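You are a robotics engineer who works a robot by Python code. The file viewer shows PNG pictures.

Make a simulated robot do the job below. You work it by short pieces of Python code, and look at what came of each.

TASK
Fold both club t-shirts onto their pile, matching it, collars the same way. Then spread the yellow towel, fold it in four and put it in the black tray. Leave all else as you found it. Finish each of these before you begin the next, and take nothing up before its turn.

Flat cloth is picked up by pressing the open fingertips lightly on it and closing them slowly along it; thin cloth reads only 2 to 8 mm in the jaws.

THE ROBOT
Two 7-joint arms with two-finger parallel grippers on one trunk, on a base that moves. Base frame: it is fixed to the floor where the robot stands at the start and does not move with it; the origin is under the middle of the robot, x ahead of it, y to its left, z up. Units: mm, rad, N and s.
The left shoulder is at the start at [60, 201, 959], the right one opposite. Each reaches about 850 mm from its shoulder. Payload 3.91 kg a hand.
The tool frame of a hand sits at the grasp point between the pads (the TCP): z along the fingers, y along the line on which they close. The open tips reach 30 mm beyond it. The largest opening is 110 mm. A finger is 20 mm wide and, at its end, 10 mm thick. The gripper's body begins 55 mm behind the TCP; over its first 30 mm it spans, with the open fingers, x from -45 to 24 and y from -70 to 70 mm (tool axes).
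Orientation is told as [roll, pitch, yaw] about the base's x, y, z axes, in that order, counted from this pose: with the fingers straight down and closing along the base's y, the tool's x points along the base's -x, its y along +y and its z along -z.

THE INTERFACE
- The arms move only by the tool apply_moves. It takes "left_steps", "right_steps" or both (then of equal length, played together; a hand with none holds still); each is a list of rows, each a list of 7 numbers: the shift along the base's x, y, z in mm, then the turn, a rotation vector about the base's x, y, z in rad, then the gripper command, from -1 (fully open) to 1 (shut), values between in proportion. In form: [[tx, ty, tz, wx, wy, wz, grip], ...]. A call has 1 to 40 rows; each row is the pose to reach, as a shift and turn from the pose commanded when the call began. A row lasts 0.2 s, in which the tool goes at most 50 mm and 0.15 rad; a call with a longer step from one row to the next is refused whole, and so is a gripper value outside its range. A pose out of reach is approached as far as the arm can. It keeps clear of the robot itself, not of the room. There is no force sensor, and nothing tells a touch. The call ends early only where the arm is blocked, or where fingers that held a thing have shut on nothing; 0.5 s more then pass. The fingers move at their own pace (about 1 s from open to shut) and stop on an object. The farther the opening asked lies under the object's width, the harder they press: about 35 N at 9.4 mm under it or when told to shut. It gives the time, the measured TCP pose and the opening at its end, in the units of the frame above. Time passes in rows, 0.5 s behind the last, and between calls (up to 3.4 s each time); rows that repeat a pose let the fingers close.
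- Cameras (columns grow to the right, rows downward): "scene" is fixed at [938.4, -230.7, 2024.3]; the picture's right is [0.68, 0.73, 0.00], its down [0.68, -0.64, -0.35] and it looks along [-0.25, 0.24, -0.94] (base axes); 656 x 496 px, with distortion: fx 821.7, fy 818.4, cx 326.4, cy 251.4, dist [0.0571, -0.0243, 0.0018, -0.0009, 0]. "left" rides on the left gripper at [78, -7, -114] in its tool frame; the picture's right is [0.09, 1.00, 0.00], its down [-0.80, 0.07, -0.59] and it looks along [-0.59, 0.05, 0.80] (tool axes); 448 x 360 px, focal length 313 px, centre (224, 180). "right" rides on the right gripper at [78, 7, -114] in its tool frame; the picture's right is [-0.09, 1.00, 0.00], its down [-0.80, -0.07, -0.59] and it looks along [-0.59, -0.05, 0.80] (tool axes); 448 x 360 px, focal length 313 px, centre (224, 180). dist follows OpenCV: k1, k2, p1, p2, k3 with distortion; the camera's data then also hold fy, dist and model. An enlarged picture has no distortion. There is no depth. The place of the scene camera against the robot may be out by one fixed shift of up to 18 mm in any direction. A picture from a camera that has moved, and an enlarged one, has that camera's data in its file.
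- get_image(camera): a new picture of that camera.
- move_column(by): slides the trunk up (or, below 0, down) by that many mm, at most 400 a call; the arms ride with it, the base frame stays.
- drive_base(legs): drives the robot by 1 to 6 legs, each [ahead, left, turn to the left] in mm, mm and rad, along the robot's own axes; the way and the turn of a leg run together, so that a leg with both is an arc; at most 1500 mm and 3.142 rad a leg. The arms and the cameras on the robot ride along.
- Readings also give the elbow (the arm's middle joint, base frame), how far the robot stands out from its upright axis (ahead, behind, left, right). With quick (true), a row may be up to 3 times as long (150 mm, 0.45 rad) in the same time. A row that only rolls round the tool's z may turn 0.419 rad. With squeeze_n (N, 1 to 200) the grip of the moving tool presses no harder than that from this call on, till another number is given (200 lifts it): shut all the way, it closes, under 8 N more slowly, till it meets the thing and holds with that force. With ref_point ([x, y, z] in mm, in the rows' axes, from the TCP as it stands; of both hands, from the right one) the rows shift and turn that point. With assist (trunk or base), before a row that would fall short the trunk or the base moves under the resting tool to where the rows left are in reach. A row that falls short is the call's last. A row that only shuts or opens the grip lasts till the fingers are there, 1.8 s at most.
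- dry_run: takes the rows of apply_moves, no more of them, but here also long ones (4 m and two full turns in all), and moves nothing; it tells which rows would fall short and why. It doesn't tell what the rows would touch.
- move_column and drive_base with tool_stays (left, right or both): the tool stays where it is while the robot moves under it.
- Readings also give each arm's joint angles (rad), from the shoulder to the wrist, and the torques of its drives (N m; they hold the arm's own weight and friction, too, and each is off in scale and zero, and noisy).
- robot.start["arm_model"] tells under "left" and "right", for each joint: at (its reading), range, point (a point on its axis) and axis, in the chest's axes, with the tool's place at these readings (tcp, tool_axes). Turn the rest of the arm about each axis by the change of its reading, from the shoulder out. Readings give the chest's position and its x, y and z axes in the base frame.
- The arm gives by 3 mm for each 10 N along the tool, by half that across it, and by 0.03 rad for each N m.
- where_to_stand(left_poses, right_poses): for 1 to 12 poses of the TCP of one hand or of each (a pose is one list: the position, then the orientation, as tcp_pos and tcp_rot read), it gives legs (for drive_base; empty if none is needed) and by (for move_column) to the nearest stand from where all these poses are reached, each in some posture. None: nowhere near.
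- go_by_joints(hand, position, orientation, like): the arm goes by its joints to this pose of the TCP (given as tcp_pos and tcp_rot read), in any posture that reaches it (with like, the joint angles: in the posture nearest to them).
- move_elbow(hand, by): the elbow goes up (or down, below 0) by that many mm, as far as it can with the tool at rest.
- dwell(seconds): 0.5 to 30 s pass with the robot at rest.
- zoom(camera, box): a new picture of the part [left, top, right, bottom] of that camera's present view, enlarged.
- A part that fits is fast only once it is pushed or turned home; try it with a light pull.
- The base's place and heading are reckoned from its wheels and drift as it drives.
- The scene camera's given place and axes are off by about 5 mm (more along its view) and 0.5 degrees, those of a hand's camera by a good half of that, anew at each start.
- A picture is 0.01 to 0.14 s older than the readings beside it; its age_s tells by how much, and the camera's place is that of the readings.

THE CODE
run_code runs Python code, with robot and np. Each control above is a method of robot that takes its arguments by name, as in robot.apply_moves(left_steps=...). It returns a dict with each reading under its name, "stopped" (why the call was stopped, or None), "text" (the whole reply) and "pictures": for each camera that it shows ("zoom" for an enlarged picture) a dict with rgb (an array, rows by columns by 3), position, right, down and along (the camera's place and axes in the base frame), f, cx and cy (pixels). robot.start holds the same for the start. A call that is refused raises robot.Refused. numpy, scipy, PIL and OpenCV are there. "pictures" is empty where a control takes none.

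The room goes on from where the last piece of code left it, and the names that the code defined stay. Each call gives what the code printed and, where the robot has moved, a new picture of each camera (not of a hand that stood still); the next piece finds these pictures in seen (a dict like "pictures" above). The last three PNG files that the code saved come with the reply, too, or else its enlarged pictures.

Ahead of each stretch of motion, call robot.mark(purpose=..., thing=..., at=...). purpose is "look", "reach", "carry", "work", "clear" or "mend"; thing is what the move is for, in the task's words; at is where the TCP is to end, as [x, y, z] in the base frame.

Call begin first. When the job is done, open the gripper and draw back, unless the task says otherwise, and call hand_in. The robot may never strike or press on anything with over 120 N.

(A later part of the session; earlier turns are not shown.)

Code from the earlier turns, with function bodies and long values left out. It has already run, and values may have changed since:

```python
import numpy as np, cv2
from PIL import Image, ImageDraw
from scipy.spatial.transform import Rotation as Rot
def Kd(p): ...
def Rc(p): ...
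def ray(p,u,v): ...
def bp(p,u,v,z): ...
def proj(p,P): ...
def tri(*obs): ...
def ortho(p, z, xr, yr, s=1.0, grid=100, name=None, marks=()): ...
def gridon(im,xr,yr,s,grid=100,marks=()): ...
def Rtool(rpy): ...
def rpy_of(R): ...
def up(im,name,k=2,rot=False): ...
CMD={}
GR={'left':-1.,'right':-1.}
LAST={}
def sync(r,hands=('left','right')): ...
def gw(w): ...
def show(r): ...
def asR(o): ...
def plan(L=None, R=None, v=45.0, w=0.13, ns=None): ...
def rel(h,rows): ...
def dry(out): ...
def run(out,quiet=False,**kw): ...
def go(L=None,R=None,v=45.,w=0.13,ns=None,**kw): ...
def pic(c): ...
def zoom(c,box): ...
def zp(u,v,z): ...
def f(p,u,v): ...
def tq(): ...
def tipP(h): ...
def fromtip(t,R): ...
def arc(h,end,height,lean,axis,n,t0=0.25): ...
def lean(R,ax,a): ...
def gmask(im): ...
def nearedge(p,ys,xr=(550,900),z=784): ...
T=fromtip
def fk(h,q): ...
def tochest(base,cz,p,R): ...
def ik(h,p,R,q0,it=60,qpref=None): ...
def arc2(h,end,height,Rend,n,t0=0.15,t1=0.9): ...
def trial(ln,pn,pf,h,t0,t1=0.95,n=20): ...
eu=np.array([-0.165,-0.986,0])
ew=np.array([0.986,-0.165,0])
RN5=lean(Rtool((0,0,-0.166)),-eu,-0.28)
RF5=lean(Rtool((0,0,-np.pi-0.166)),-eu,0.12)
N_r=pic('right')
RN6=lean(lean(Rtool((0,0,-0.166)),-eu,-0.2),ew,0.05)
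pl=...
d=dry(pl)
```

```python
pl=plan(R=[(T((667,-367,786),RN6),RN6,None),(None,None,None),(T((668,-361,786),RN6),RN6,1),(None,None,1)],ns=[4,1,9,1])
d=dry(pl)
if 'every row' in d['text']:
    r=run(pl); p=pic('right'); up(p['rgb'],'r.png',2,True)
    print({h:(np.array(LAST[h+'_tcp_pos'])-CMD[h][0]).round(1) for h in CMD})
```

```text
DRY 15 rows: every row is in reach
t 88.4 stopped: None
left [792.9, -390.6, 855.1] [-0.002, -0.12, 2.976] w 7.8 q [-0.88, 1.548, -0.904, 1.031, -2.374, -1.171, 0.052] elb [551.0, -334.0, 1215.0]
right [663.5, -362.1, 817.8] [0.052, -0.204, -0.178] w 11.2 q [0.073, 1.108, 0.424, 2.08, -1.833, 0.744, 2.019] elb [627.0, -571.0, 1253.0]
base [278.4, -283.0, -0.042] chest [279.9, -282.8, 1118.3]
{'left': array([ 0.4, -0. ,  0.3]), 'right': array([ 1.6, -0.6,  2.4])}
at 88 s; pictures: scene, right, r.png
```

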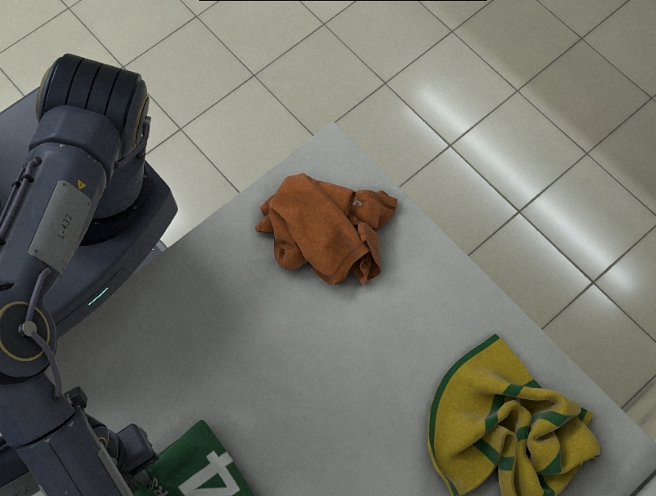

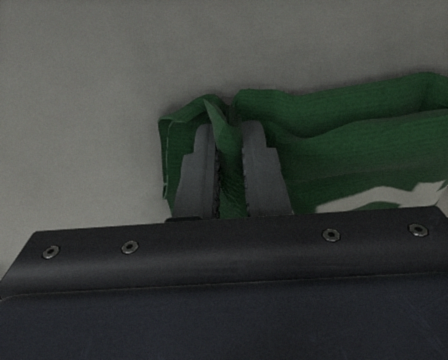

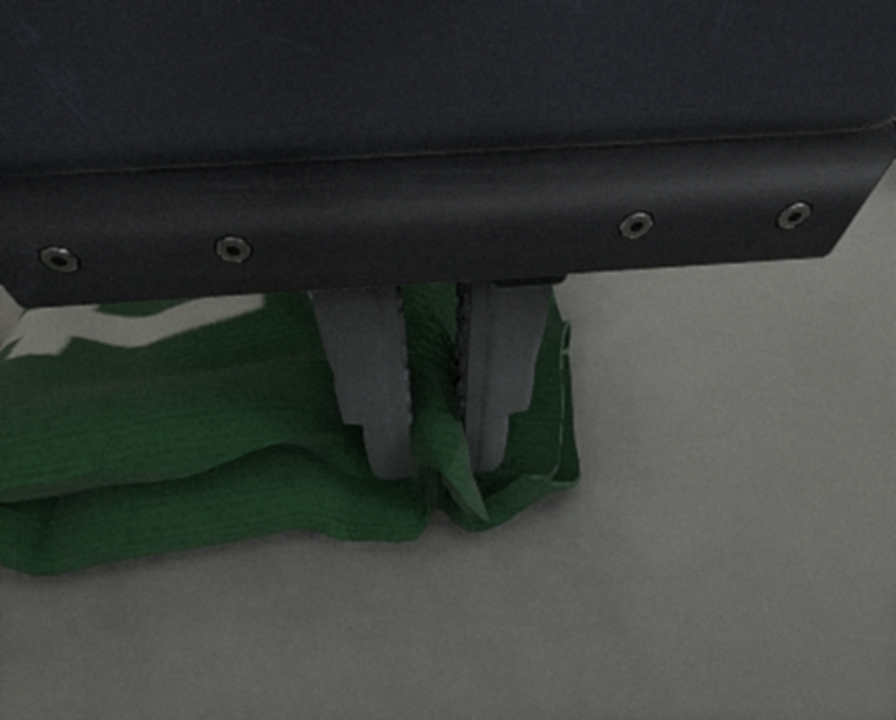

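```python
robot.mark(purpose='carry',thing='folded green club t-shirt',at=[660,-330,930])
pl=plan(L=[(T((791,-383,835),RF5),RF5,None),(T((794,-362,900),RF5),RF5,None)],R=[(T((668,-357,825),RN5),RN5,None),(T((671,-339,900),RN5),RN5,None)],ns=[3,3])
d=dry(pl)
if 'every row' in d['text']:
    r=run(pl); up(pic('left')['rgb'],'l.png',2,True);up(pic('right')['rgb'],'r.png',2,True)
```

```text
DRY 6 rows: every row is in reach
t 90.6 stopped: None
left [797.3, -362.4, 929.9] [-0.002, -0.122, 2.976] w 7.8 q [-0.892, 1.365, -0.899, 1.117, -2.491, -1.237, 0.033] elb [544.0, -310.0, 1271.0]
right [663.5, -337.6, 929.1] [0.004, -0.278, -0.164] w 11.2 q [-0.051, 0.846, 0.59, 2.121, -1.459, 0.895, 1.852] elb [579.0, -561.0, 1333.0]
base [278.4, -283.0, -0.042] chest [280.2, -282.6, 1117.8]
at 91 s; pictures: scene, right, left, l.png, r.png
```

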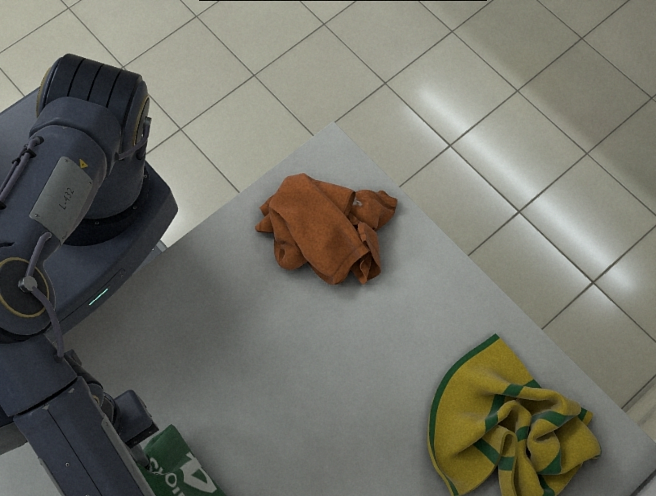

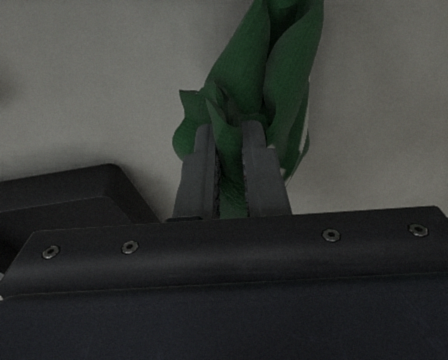

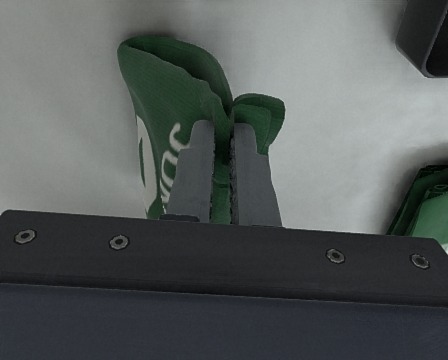

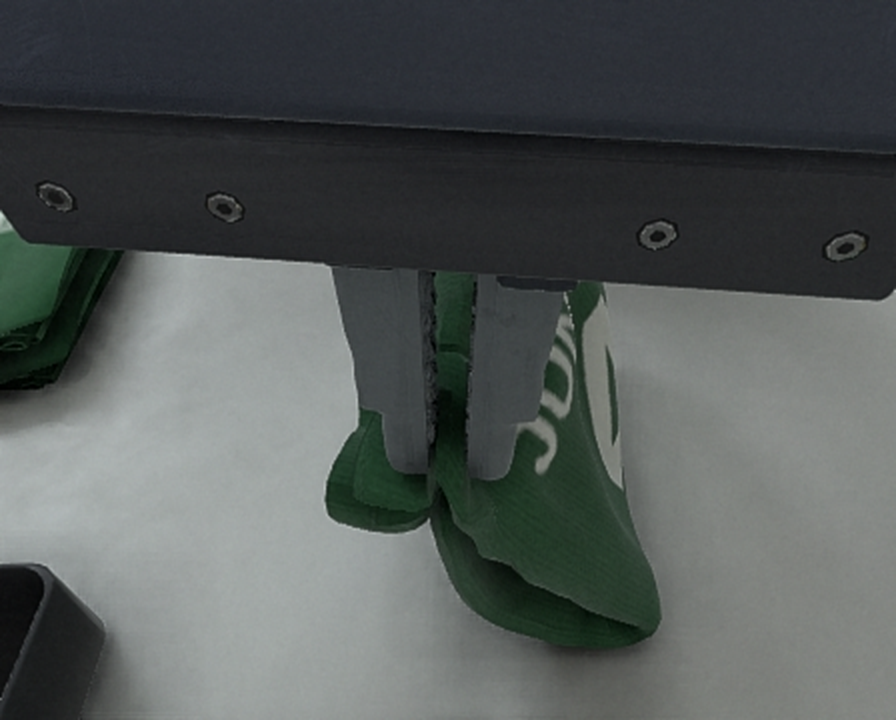

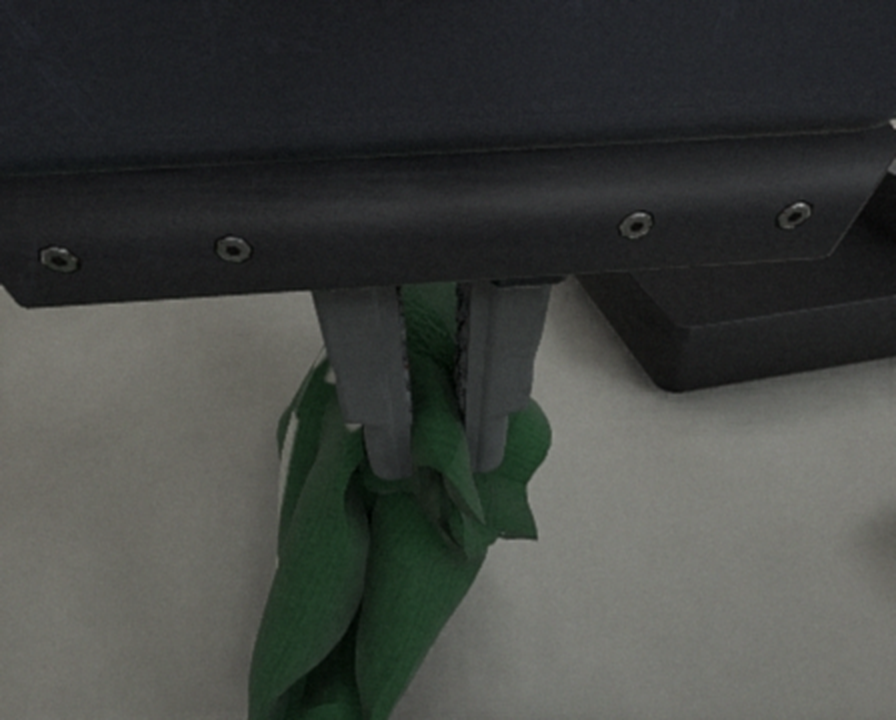

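```python
def rigid(c1,ang,n,Rs=None,zf=None):
    tl,tr=tipP('left'),tipP('right');c0=(tl+tr)/2;out={'left':[],'right':[]}
    for j in range(1,n+1):
        t=j/n; Q=Rot.from_euler('z',ang*t).as_matrix(); c=c0+(np.array(c1,float)-c0)*t
        if zf is not None: c[2]=c0[2]+(c1[2]-c0[2])*zf(t)
        for h,tp in(('left',tl),('right',tr)):
            R_=CMD[h][1]
            if Rs and h in Rs: R_=Rot.from_rotvec(Rot.from_matrix(Rs[h]@R_.T).as_rotvec()*t).as_matrix()@R_
            R=Q@R_; out[h].append((fromtip(c+Q@(tp-c0),R),R,GR[h]))
    return out
RN7=lean(Rtool((0,0,-0.166)),-eu,-0.2)
pl=rigid((690,-325,1000),1.745,15,{'right':RN7},lambda t:min(1,t*3))
d=dry(pl)
if 'every row' in d['text']:
    robot.mark(purpose='carry',thing='folded green club t-shirt',at=[690,-390,1030])
    r=run(pl); up(pic('left')['rgb'],'l.png',2,True);up(pic('right')['rgb'],'r.png',2,True)
    print(tipP('left'),tipP('right'))
```

```text
DRY 15 rows: every row is in reach
t 97.8 stopped: None
left [690.6, -259.0, 1030.1] [0.002, -0.12, -1.562] w 6.8 q [-1.316, 1.105, -1.384, 1.855, -2.203, -1.183, 1.26] elb [413.0, -309.0, 1361.0]
right [690.1, -393.8, 1030.0] [0.002, -0.206, 1.578] w 10.4 q [0.557, 0.817, 1.19, 1.892, -0.951, 1.208, -0.586] elb [529.0, -696.0, 1291.0]
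base [278.4, -283.0, -0.042] chest [279.6, -282.8, 1118.1]
[ 690.66652507 -262.43758521 1000.        ] [ 689.33347493 -387.56241479 1000.        ]
at 98 s; pictures: scene, right, left, l.png, r.png
```

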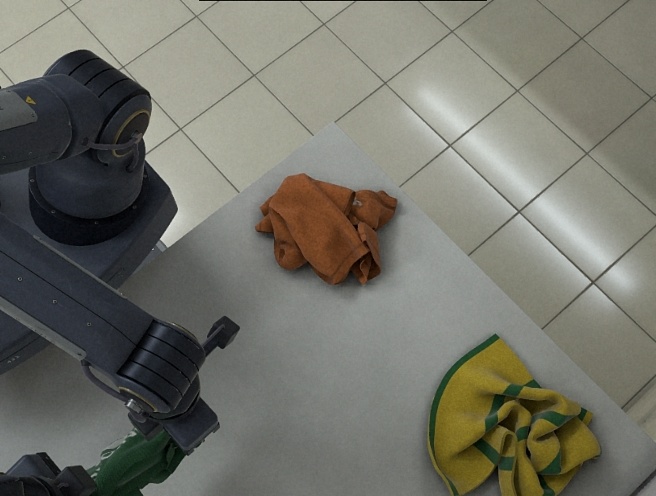

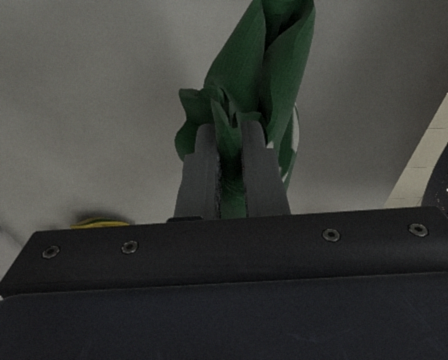

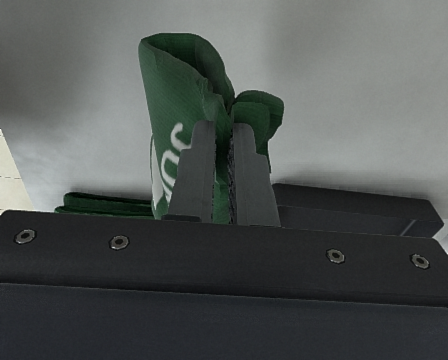

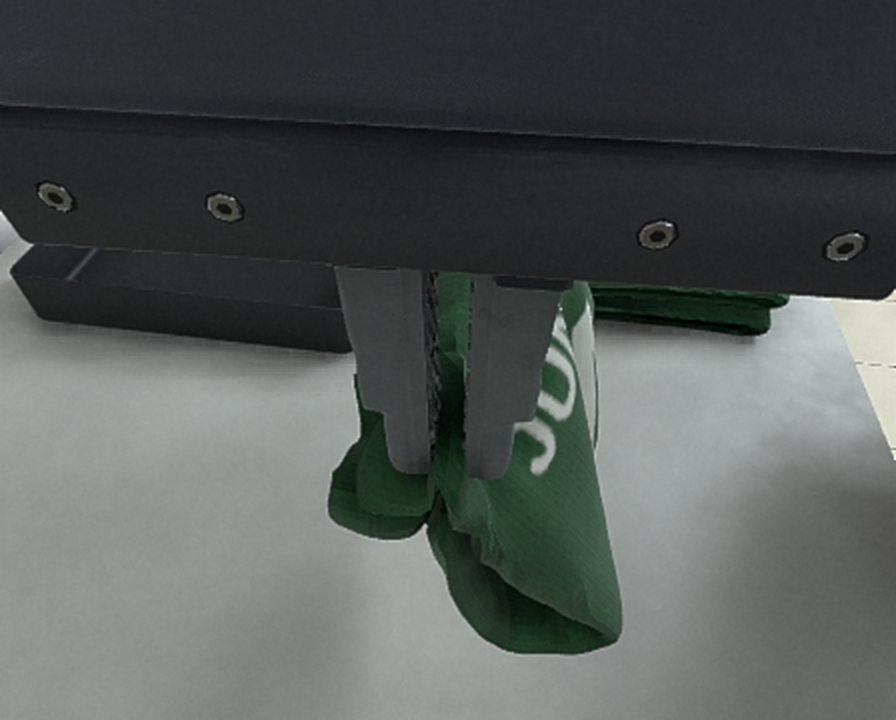

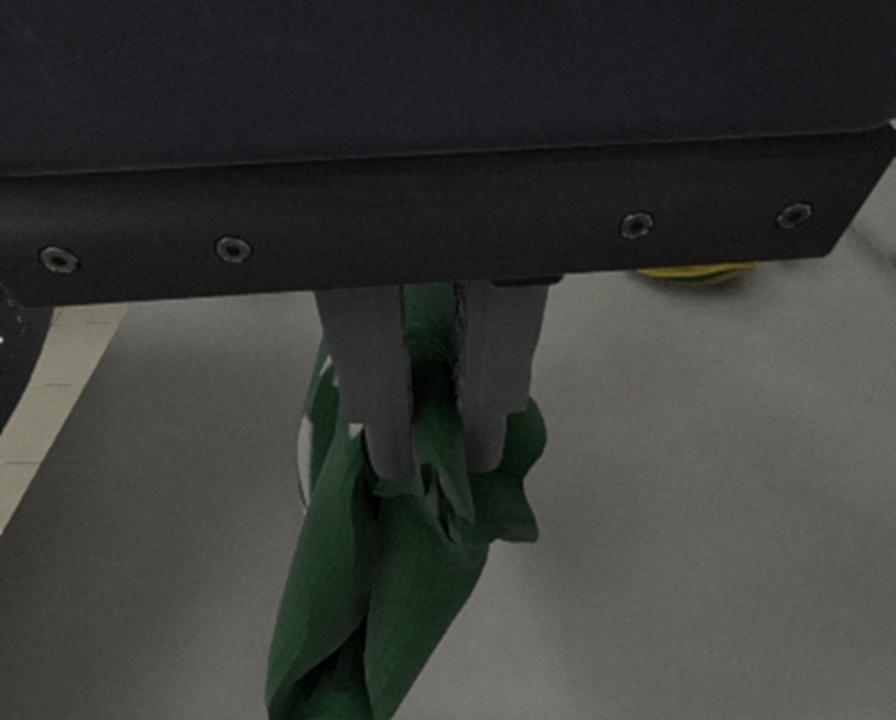

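```python
robot.mark(purpose='carry',thing='folded green club t-shirt',at=[495,-705,1030])
r=robot.drive_base(legs=[[-150,-60,0],[-31,-265,0]]); show(r); sync(r)
O_l=pic('left');O_r=pic('right')
up(O_l['rgb'],'l.png',2,True);up(O_r['rgb'],'r.png',2,True)
a=ortho(O_r,812,(400,740),(-790,-490),2.4);b=ortho(O_l,812,(400,740),(-790,-490),2.4)
Image.fromarray(np.hstack([gridon(b,(400,740),(-790,-490),2.4,20),gridon(a,(400,740),(-790,-490),2.4,20)])).save('o.png')
print(tipP('left'),tipP('right'))
```

```text
t 101.4 stopped: None
left [495.6, -565.8, 1030.2] [0.0, -0.12, -1.564] w 6.8 q [-1.314, 1.105, -1.382, 1.852, -2.204, -1.185, 1.26] elb [218.0, -615.0, 1361.0]
right [495.6, -701.0, 1029.6] [0.002, -0.206, 1.578] w 10.4 q [0.557, 0.817, 1.189, 1.892, -0.951, 1.206, -0.586] elb [335.0, -1003.0, 1291.0]
base [83.4, -586.6, -0.043] chest [84.6, -590.1, 1118.1]
[ 495.62440791 -569.39128328 1000.41574092] [ 495.49579757 -694.86422014 1000.2343509 ]
at 101 s; pictures: scene, right, left, l.png, r.png, o.png
```

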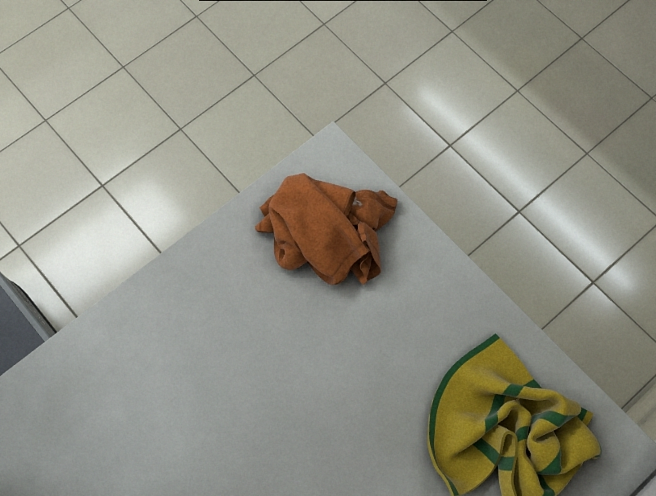

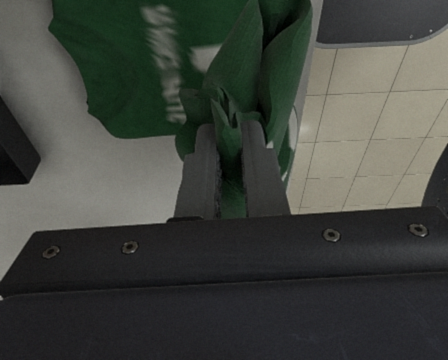

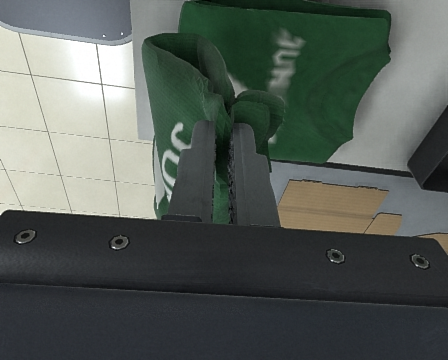

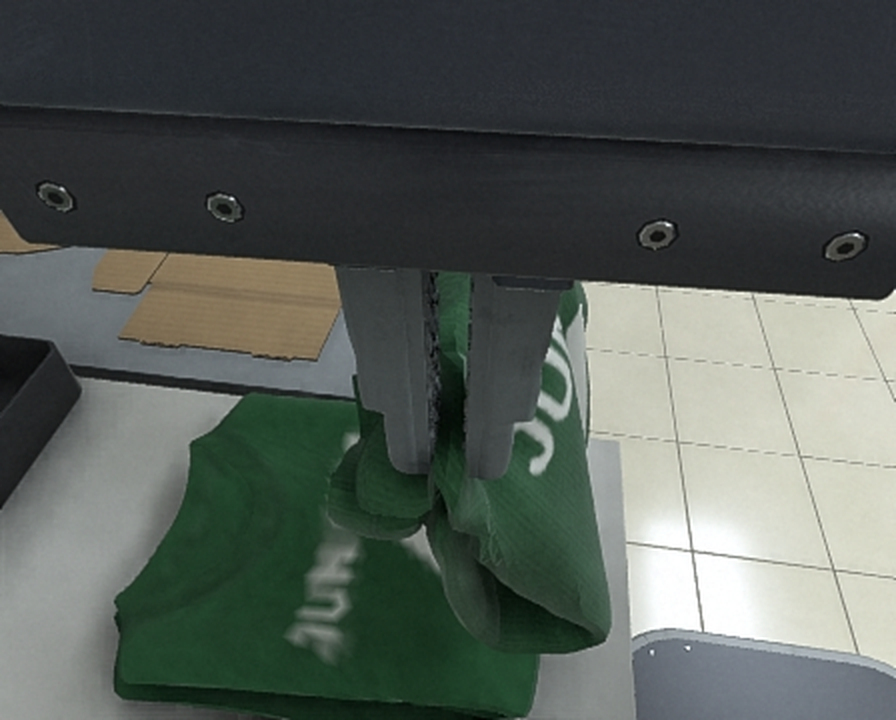

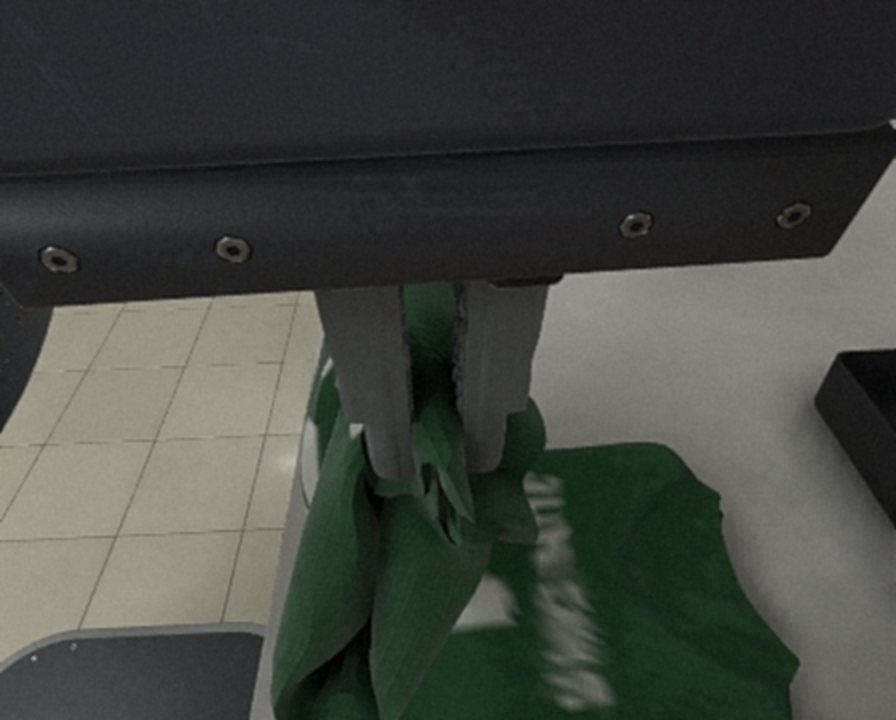

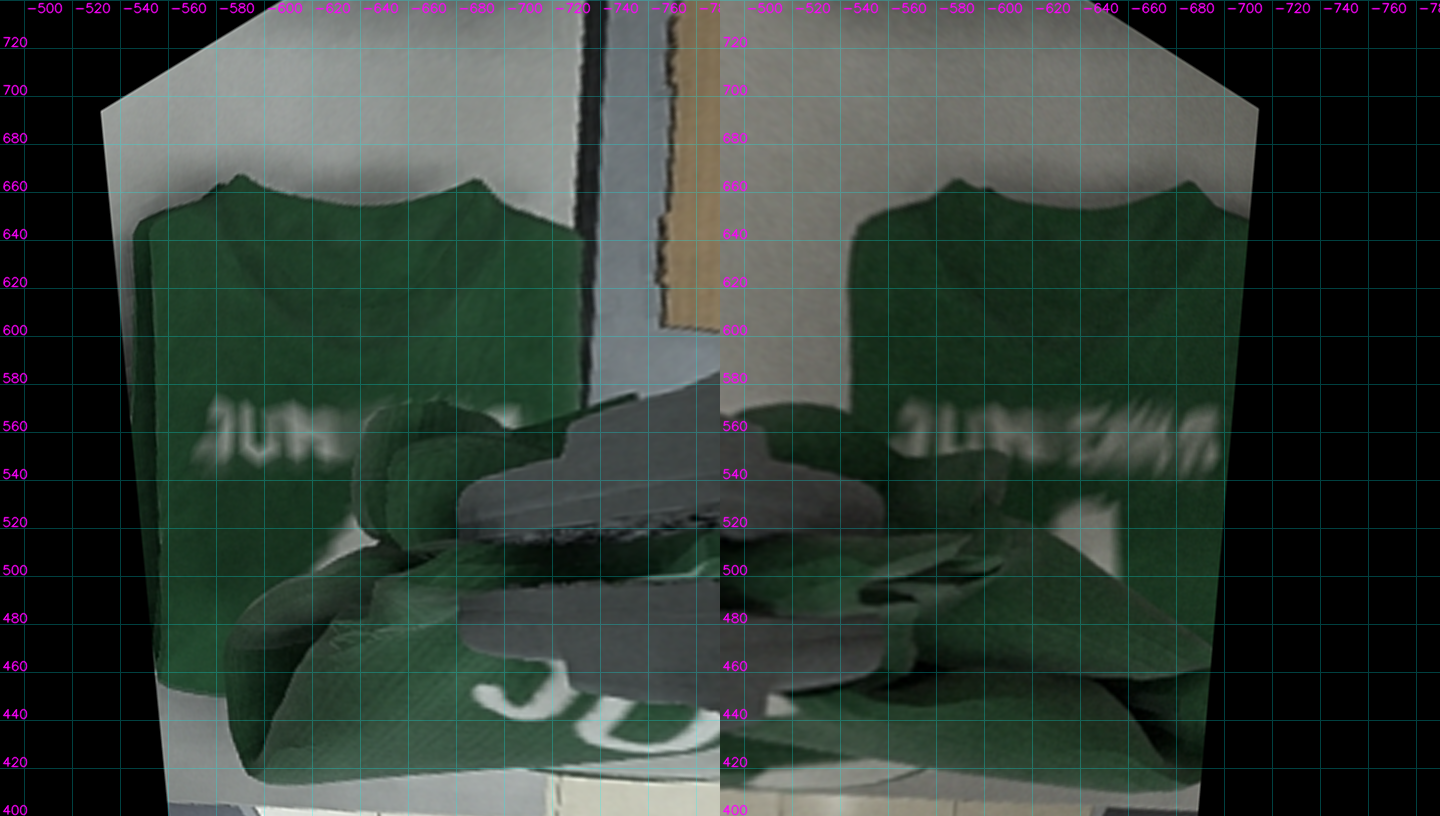

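```python
RLp=CMD['left'][1];RRp=CMD['right'][1]
robot.mark(purpose='carry',thing='folded green club t-shirt',at=[575,-700,860])
pl=plan(L=[(T((518,-572,955),RLp),RLp,None)],R=[(T((514,-698,940),RRp),RRp,None)],ns=[4])
d=dry(pl)
if 'every row' in d['text']:
    r=run(pl)
    P_l=pic('left');P_r=pic('right')
    up(P_l['rgb'],'l.png',2,True);up(P_r['rgb'],'r.png',2,True)
    a=ortho(P_r,822,(400,740),(-790,-490),2.4);b=ortho(P_l,822,(400,740),(-790,-490),2.4)
    Image.fromarray(np.hstack([gridon(b,(400,740),(-790,-490),2.4,20),gridon(a,(400,740),(-790,-490),2.4,20)])).save('o.png')
```

```text
DRY 4 rows: every row is in reach
t 102.8 stopped: None
left [517.9, -567.8, 985.1] [0.0, -0.12, -1.564] w 6.8 q [-1.201, 1.182, -1.279, 1.813, -2.122, -1.107, 1.211] elb [254.0, -624.0, 1339.0]
right [513.8, -703.4, 969.4] [0.002, -0.206, 1.578] w 10.4 q [0.539, 0.939, 1.063, 1.876, -1.086, 1.114, -0.585] elb [360.0, -1002.0, 1258.0]
base [83.4, -586.6, -0.043] chest [84.7, -589.8, 1118.5]
at 103 s; pictures: scene, right, left, l.png, r.png, o.png
```

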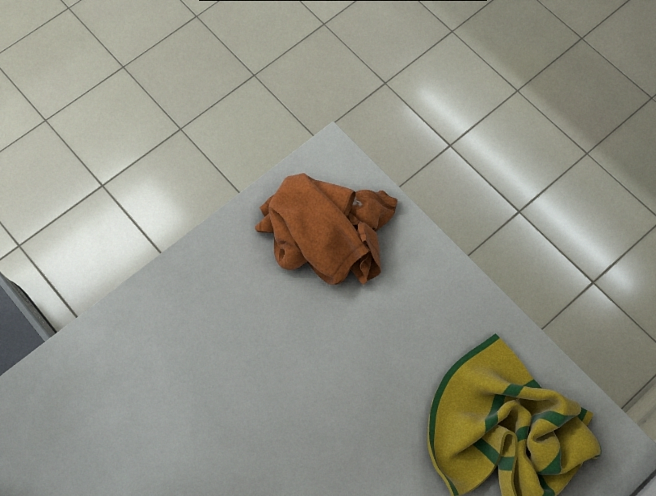

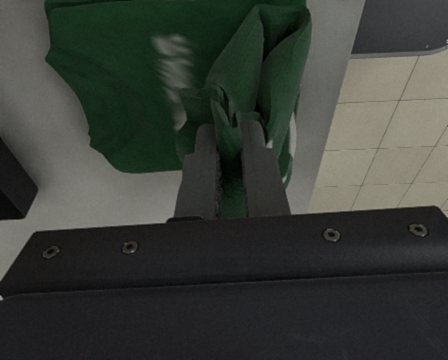

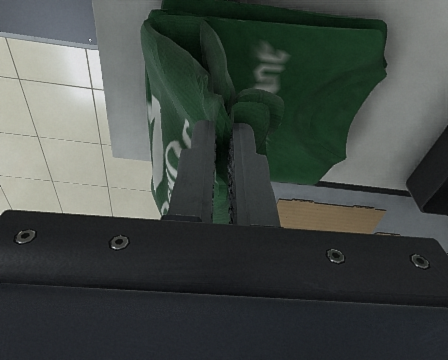

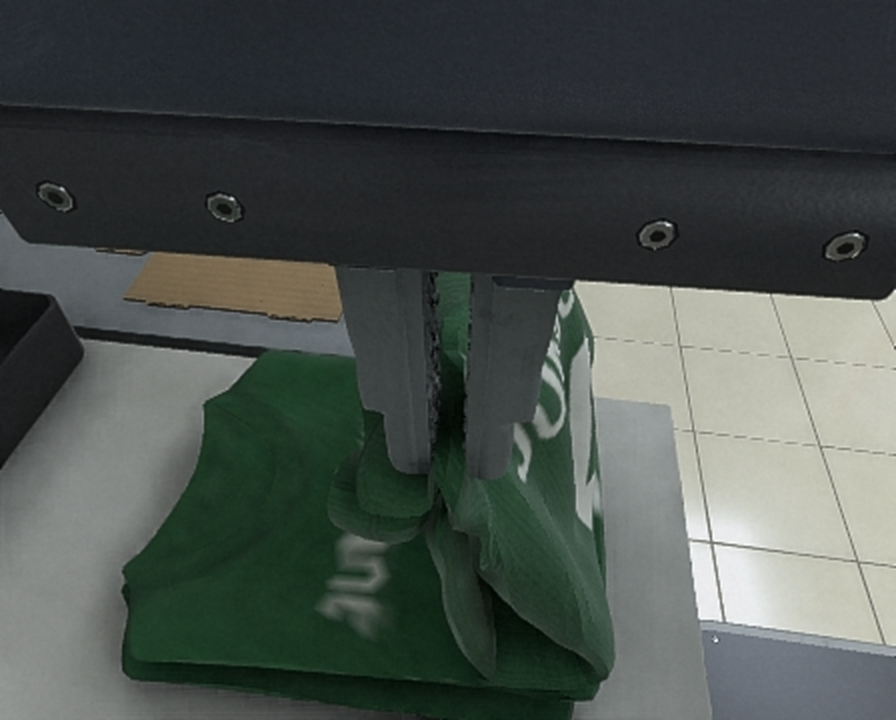

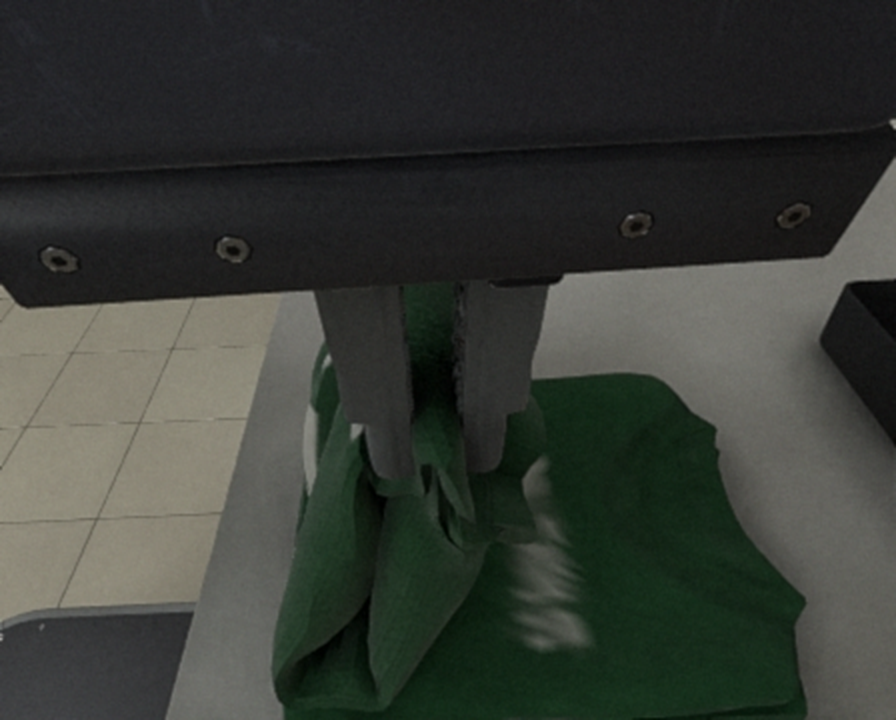

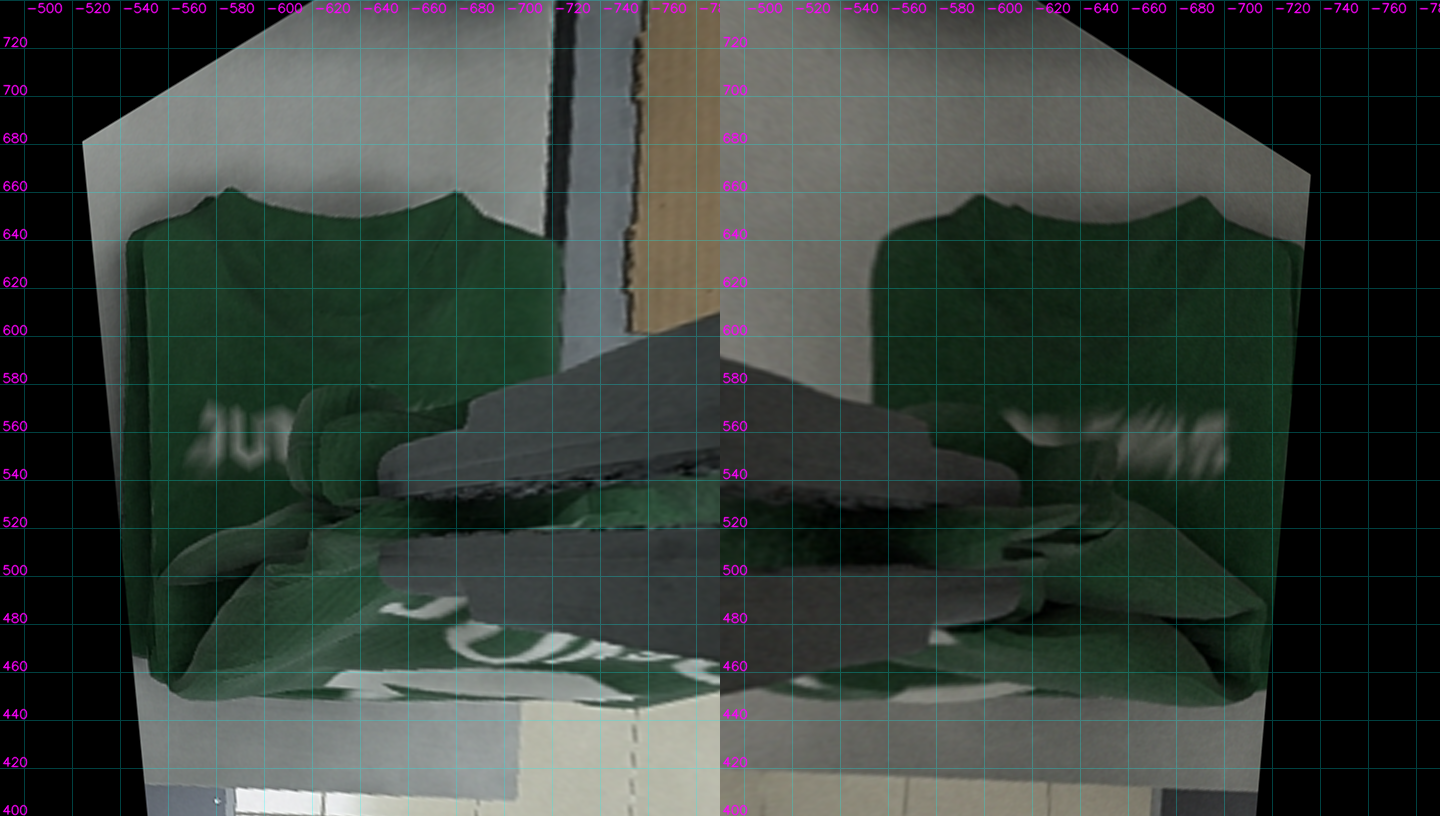

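```python
pl=plan(L=[(T((535,-573,925),RLp),RLp,None),(T((562,-573,885),RLp),RLp,None)],R=[(T((527,-699,912),RRp),RRp,None),(T((548,-699,877),RRp),RRp,None)],ns=[2,3])
d=dry(pl)
def pileview(z=830):
    global P_l,P_r
    P_l=pic('left');P_r=pic('right')
    up(P_l['rgb'],'l.png',2,True);up(P_r['rgb'],'r.png',2,True)
    a=ortho(P_r,z,(400,740),(-790,-490),2.4);b=ortho(P_l,z,(400,740),(-790,-490),2.4)
    Image.fromarray(np.hstack([gridon(b,(400,740),(-790,-490),2.4,20),gridon(a,(400,740),(-790,-490),2.4,20)])).save('o.png')
if 'every row' in d['text']:
    r=run(pl); pileview(822)
```

```text
DRY 5 rows: every row is in reach
t 107.8 stopped: None
left [562.1, -569.6, 914.8] [0.0, -0.12, -1.564] w 6.8 q [-1.014, 1.318, -1.152, 1.672, -2.025, -1.023, 1.169] elb [314.0, -629.0, 1293.0]
right [547.8, -704.7, 906.3] [0.002, -0.206, 1.576] w 10.4 q [0.506, 1.093, 0.944, 1.761, -1.204, 1.054, -0.625] elb [389.0, -993.0, 1214.0]
base [83.4, -586.6, -0.043] chest [85.2, -590.0, 1118.2]
at 108 s; pictures: scene, right, left, l.png, r.png, o.png
```

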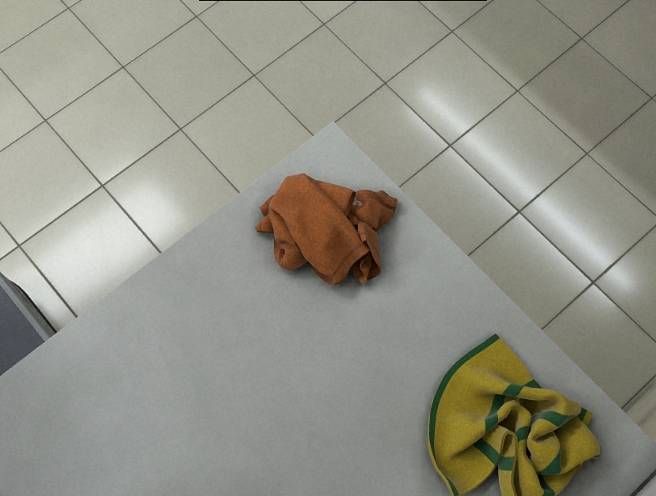

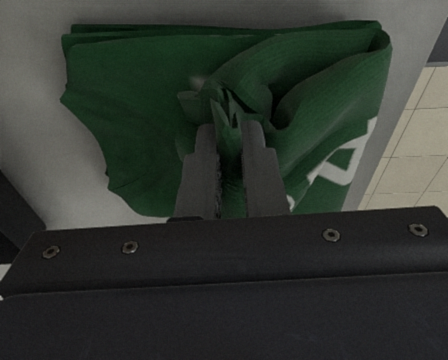

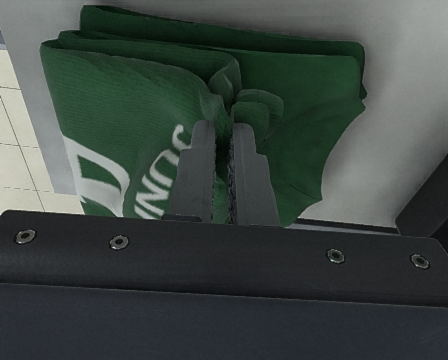

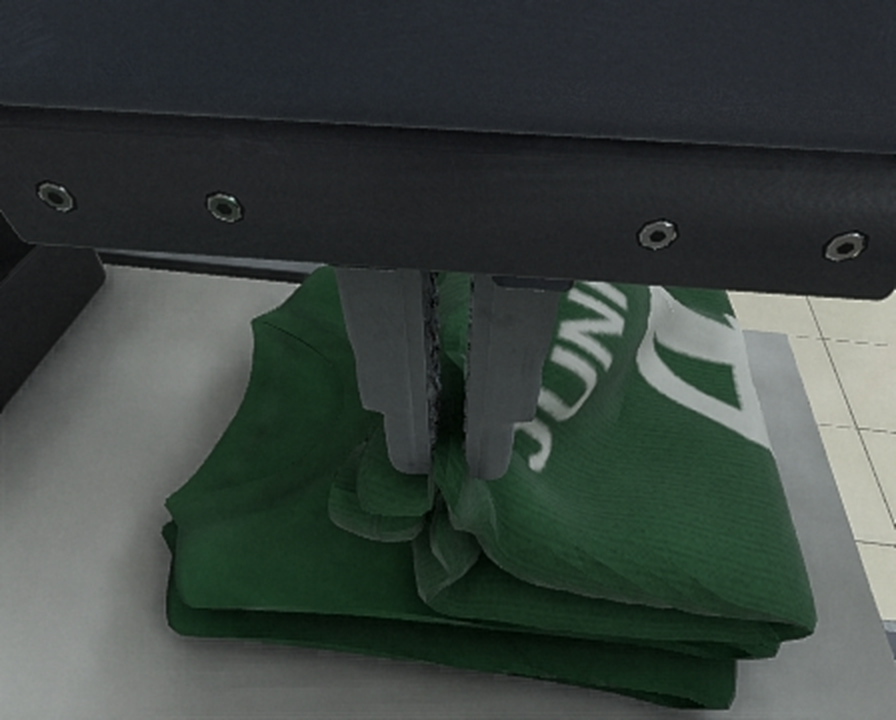

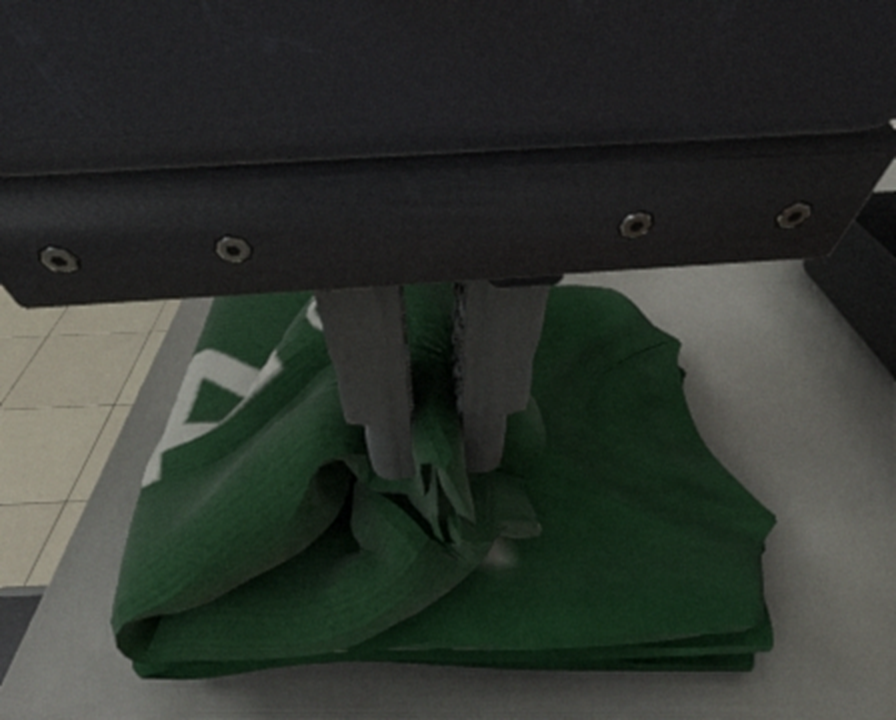

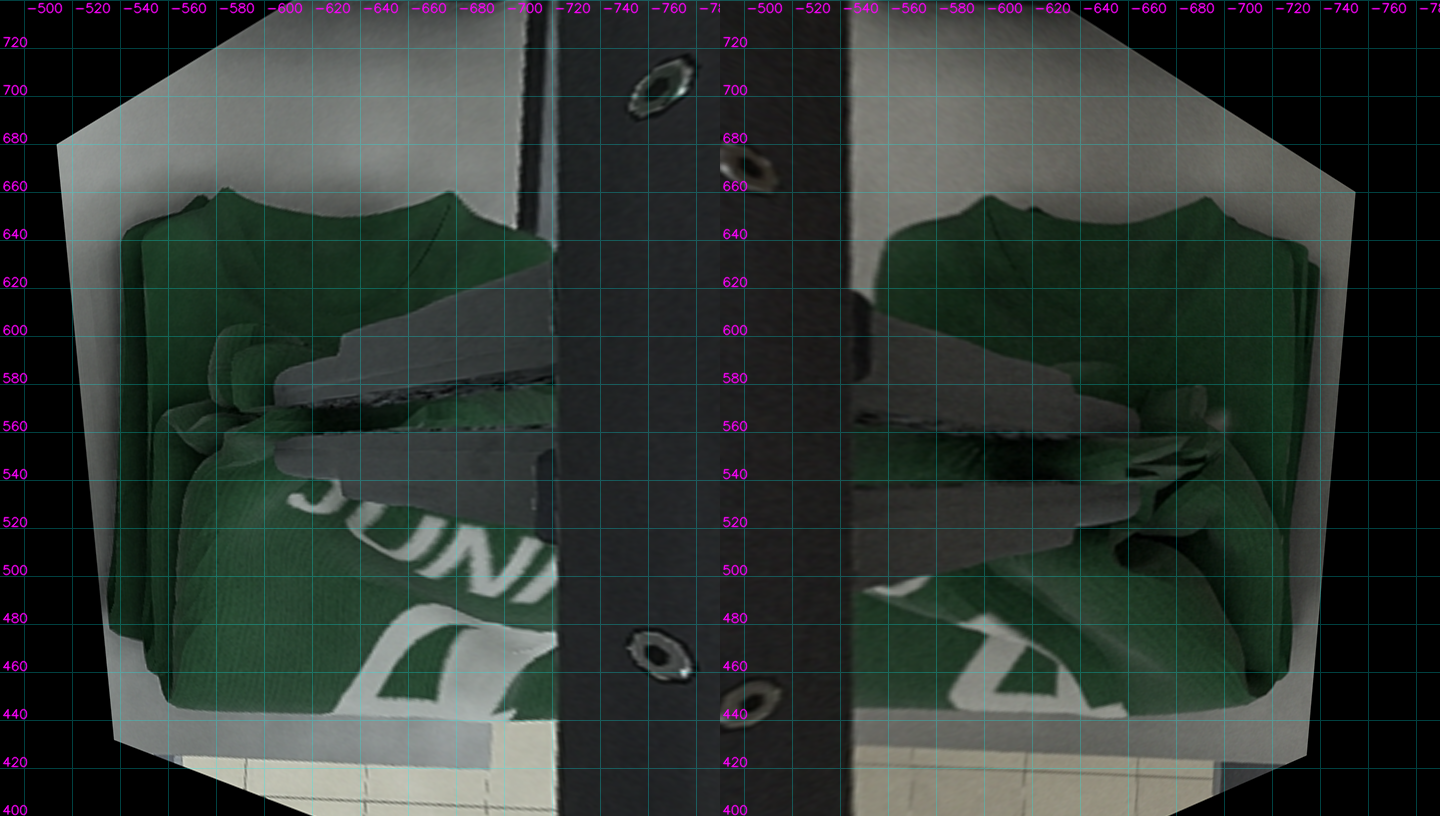

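```python
pl=plan(L=[(T((585,-573,865),RLp),RLp,None),(T((600,-573,843),RLp),RLp,None)],R=[(T((567,-700,860),RRp),RRp,None),(T((578,-700,843),RRp),RRp,None)],ns=[2,2])
d=dry(pl)
if 'every row' in d['text']:
    r=run(pl); pileview(826)
```

```text
DRY 4 rows: every row is in reach
t 112.6 stopped: None
left [599.1, -569.3, 873.4] [-0.002, -0.122, -1.564] w 7.0 q [-0.883, 1.417, -1.103, 1.511, -1.998, -1.009, 1.183] elb [353.0, -623.0, 1256.0]
right [578.0, -705.2, 872.6] [0.002, -0.208, 1.58] w 10.4 q [0.473, 1.189, 0.885, 1.627, -1.229, 1.037, -0.7] elb [406.0, -982.0, 1188.0]
base [83.4, -586.6, -0.043] chest [85.1, -589.8, 1118.2]
at 113 s; pictures: scene, right, left, l.png, r.png, o.png
```

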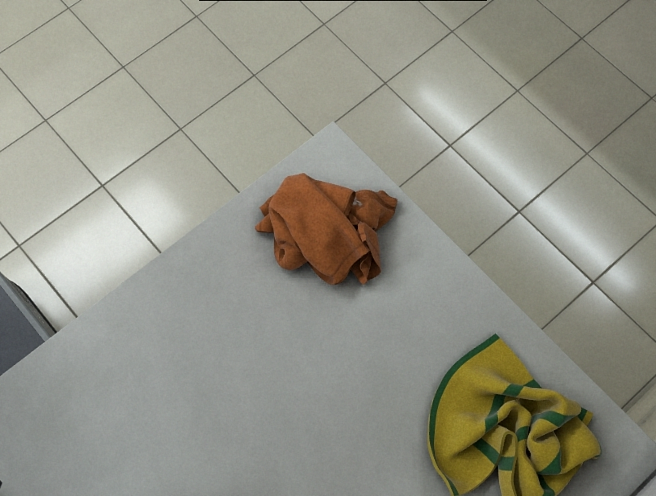

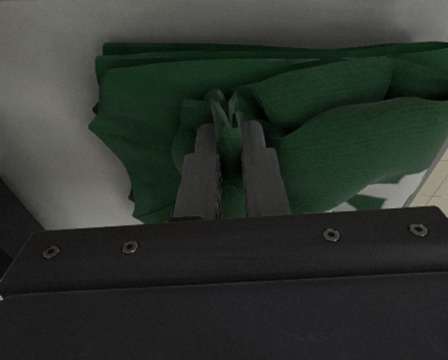

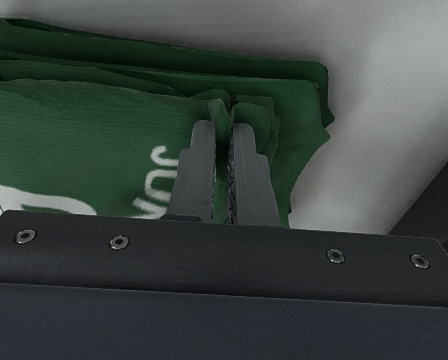

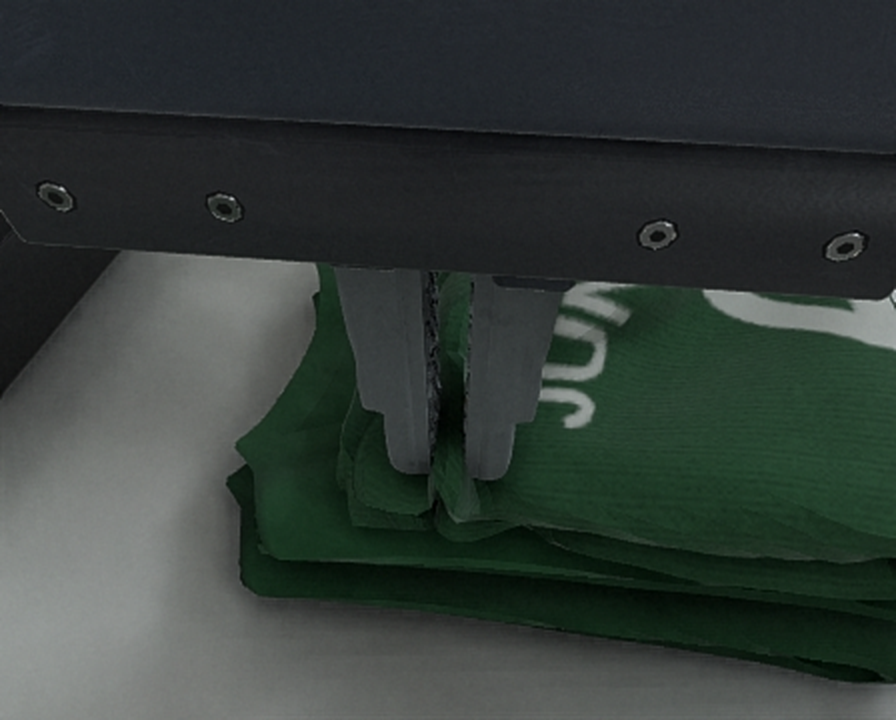

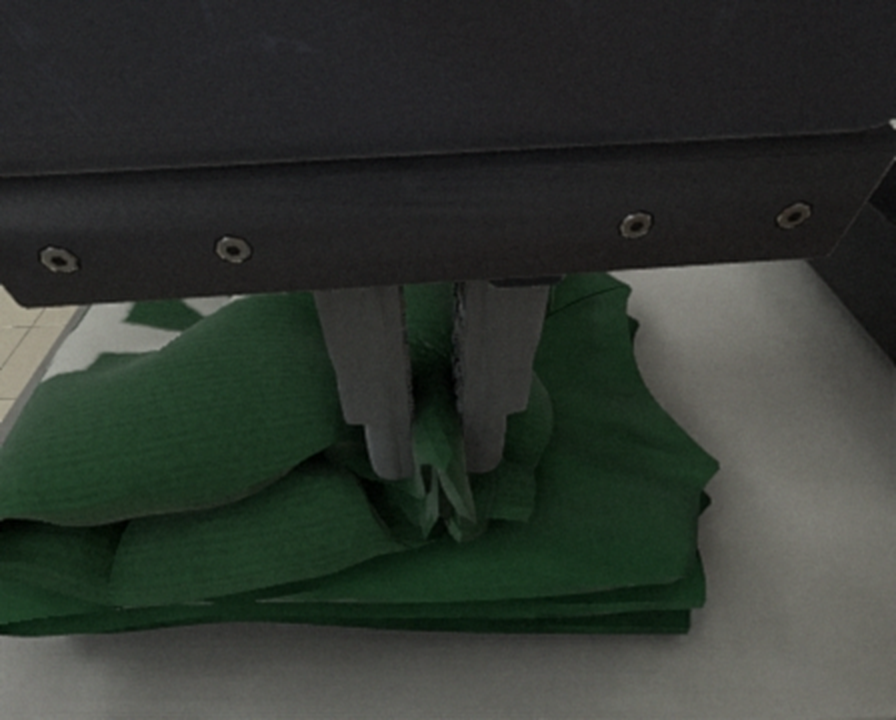

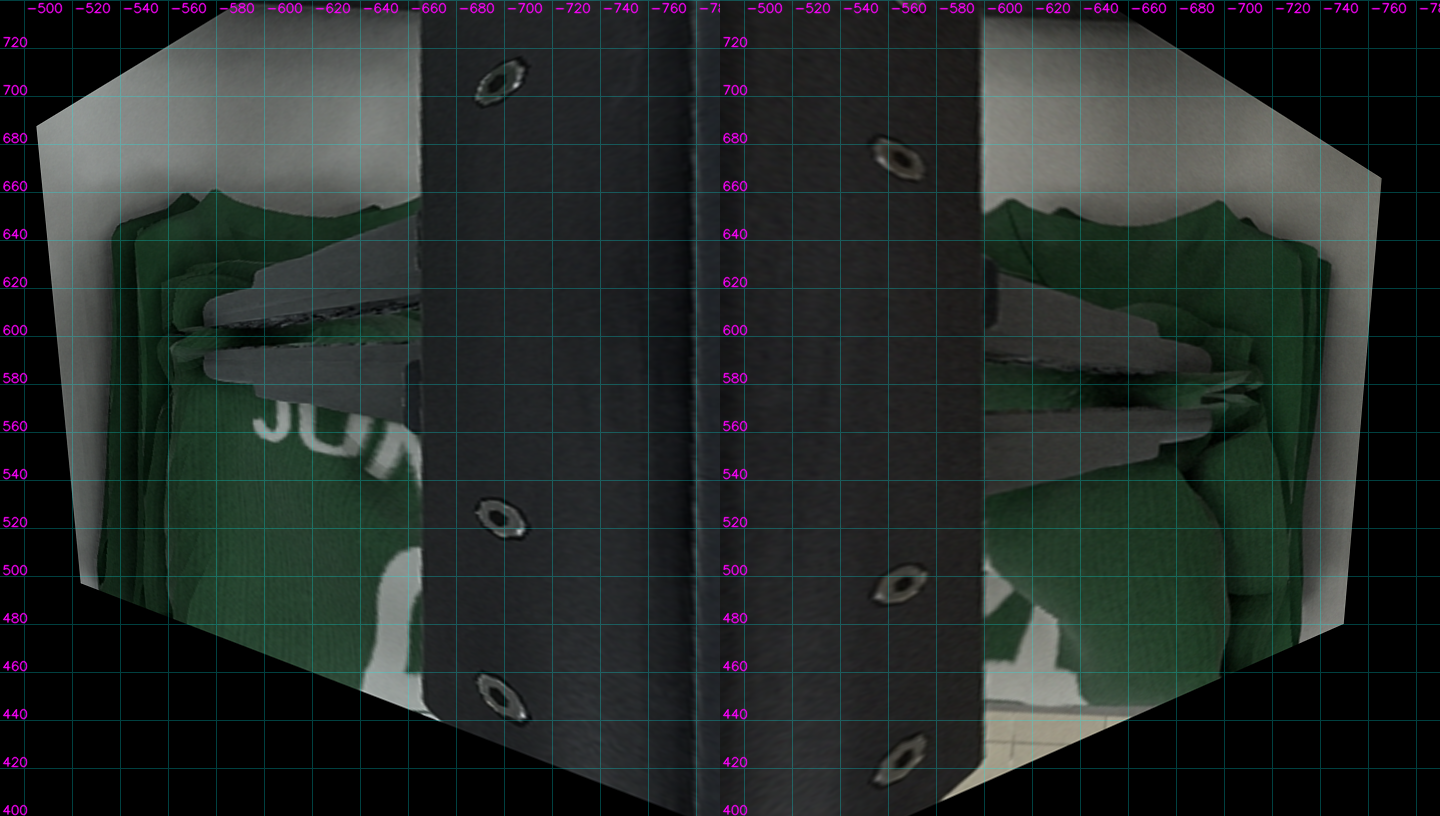

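```python
robot.mark(purpose='clear',thing='folded green club t-shirt',at=[618,-705,866])
pl=plan(L=[(T((600,-572,835),RLp),RLp,None),(T((626,-572,833),RLp),RLp,gw(56))],R=[(T((590,-706,836),RRp),RRp,None),(T((617,-706,834),RRp),RRp,gw(62))],ns=[2,7])
d=dry(pl)
if 'every row' in d['text']:
    r=run(pl); pileview(830)
    print({h:(np.array(LAST[h+'_tcp_pos'])-CMD[h][0]).round(1) for h in CMD})
```

```text
DRY 9 rows: every row is in reach
t 114.9 stopped: None
left [625.2, -567.6, 863.7] [-0.003, -0.126, -1.562] w 56.2 q [-0.813, 1.454, -1.105, 1.396, -2.009, -1.033, 1.216] elb [372.0, -615.0, 1239.0]
right [617.2, -711.5, 863.6] [0.004, -0.204, 1.576] w 61.9 q [0.445, 1.258, 0.892, 1.454, -1.215, 1.091, -0.805] elb [417.0, -970.0, 1169.0]
base [83.4, -586.6, -0.043] chest [85.1, -589.8, 1118.1]
{'left': array([-0.8,  0.8,  0.9]), 'right': array([0.1, 0.6, 0.2])}
at 115 s; pictures: scene, right, left, l.png, r.png, o.png
```

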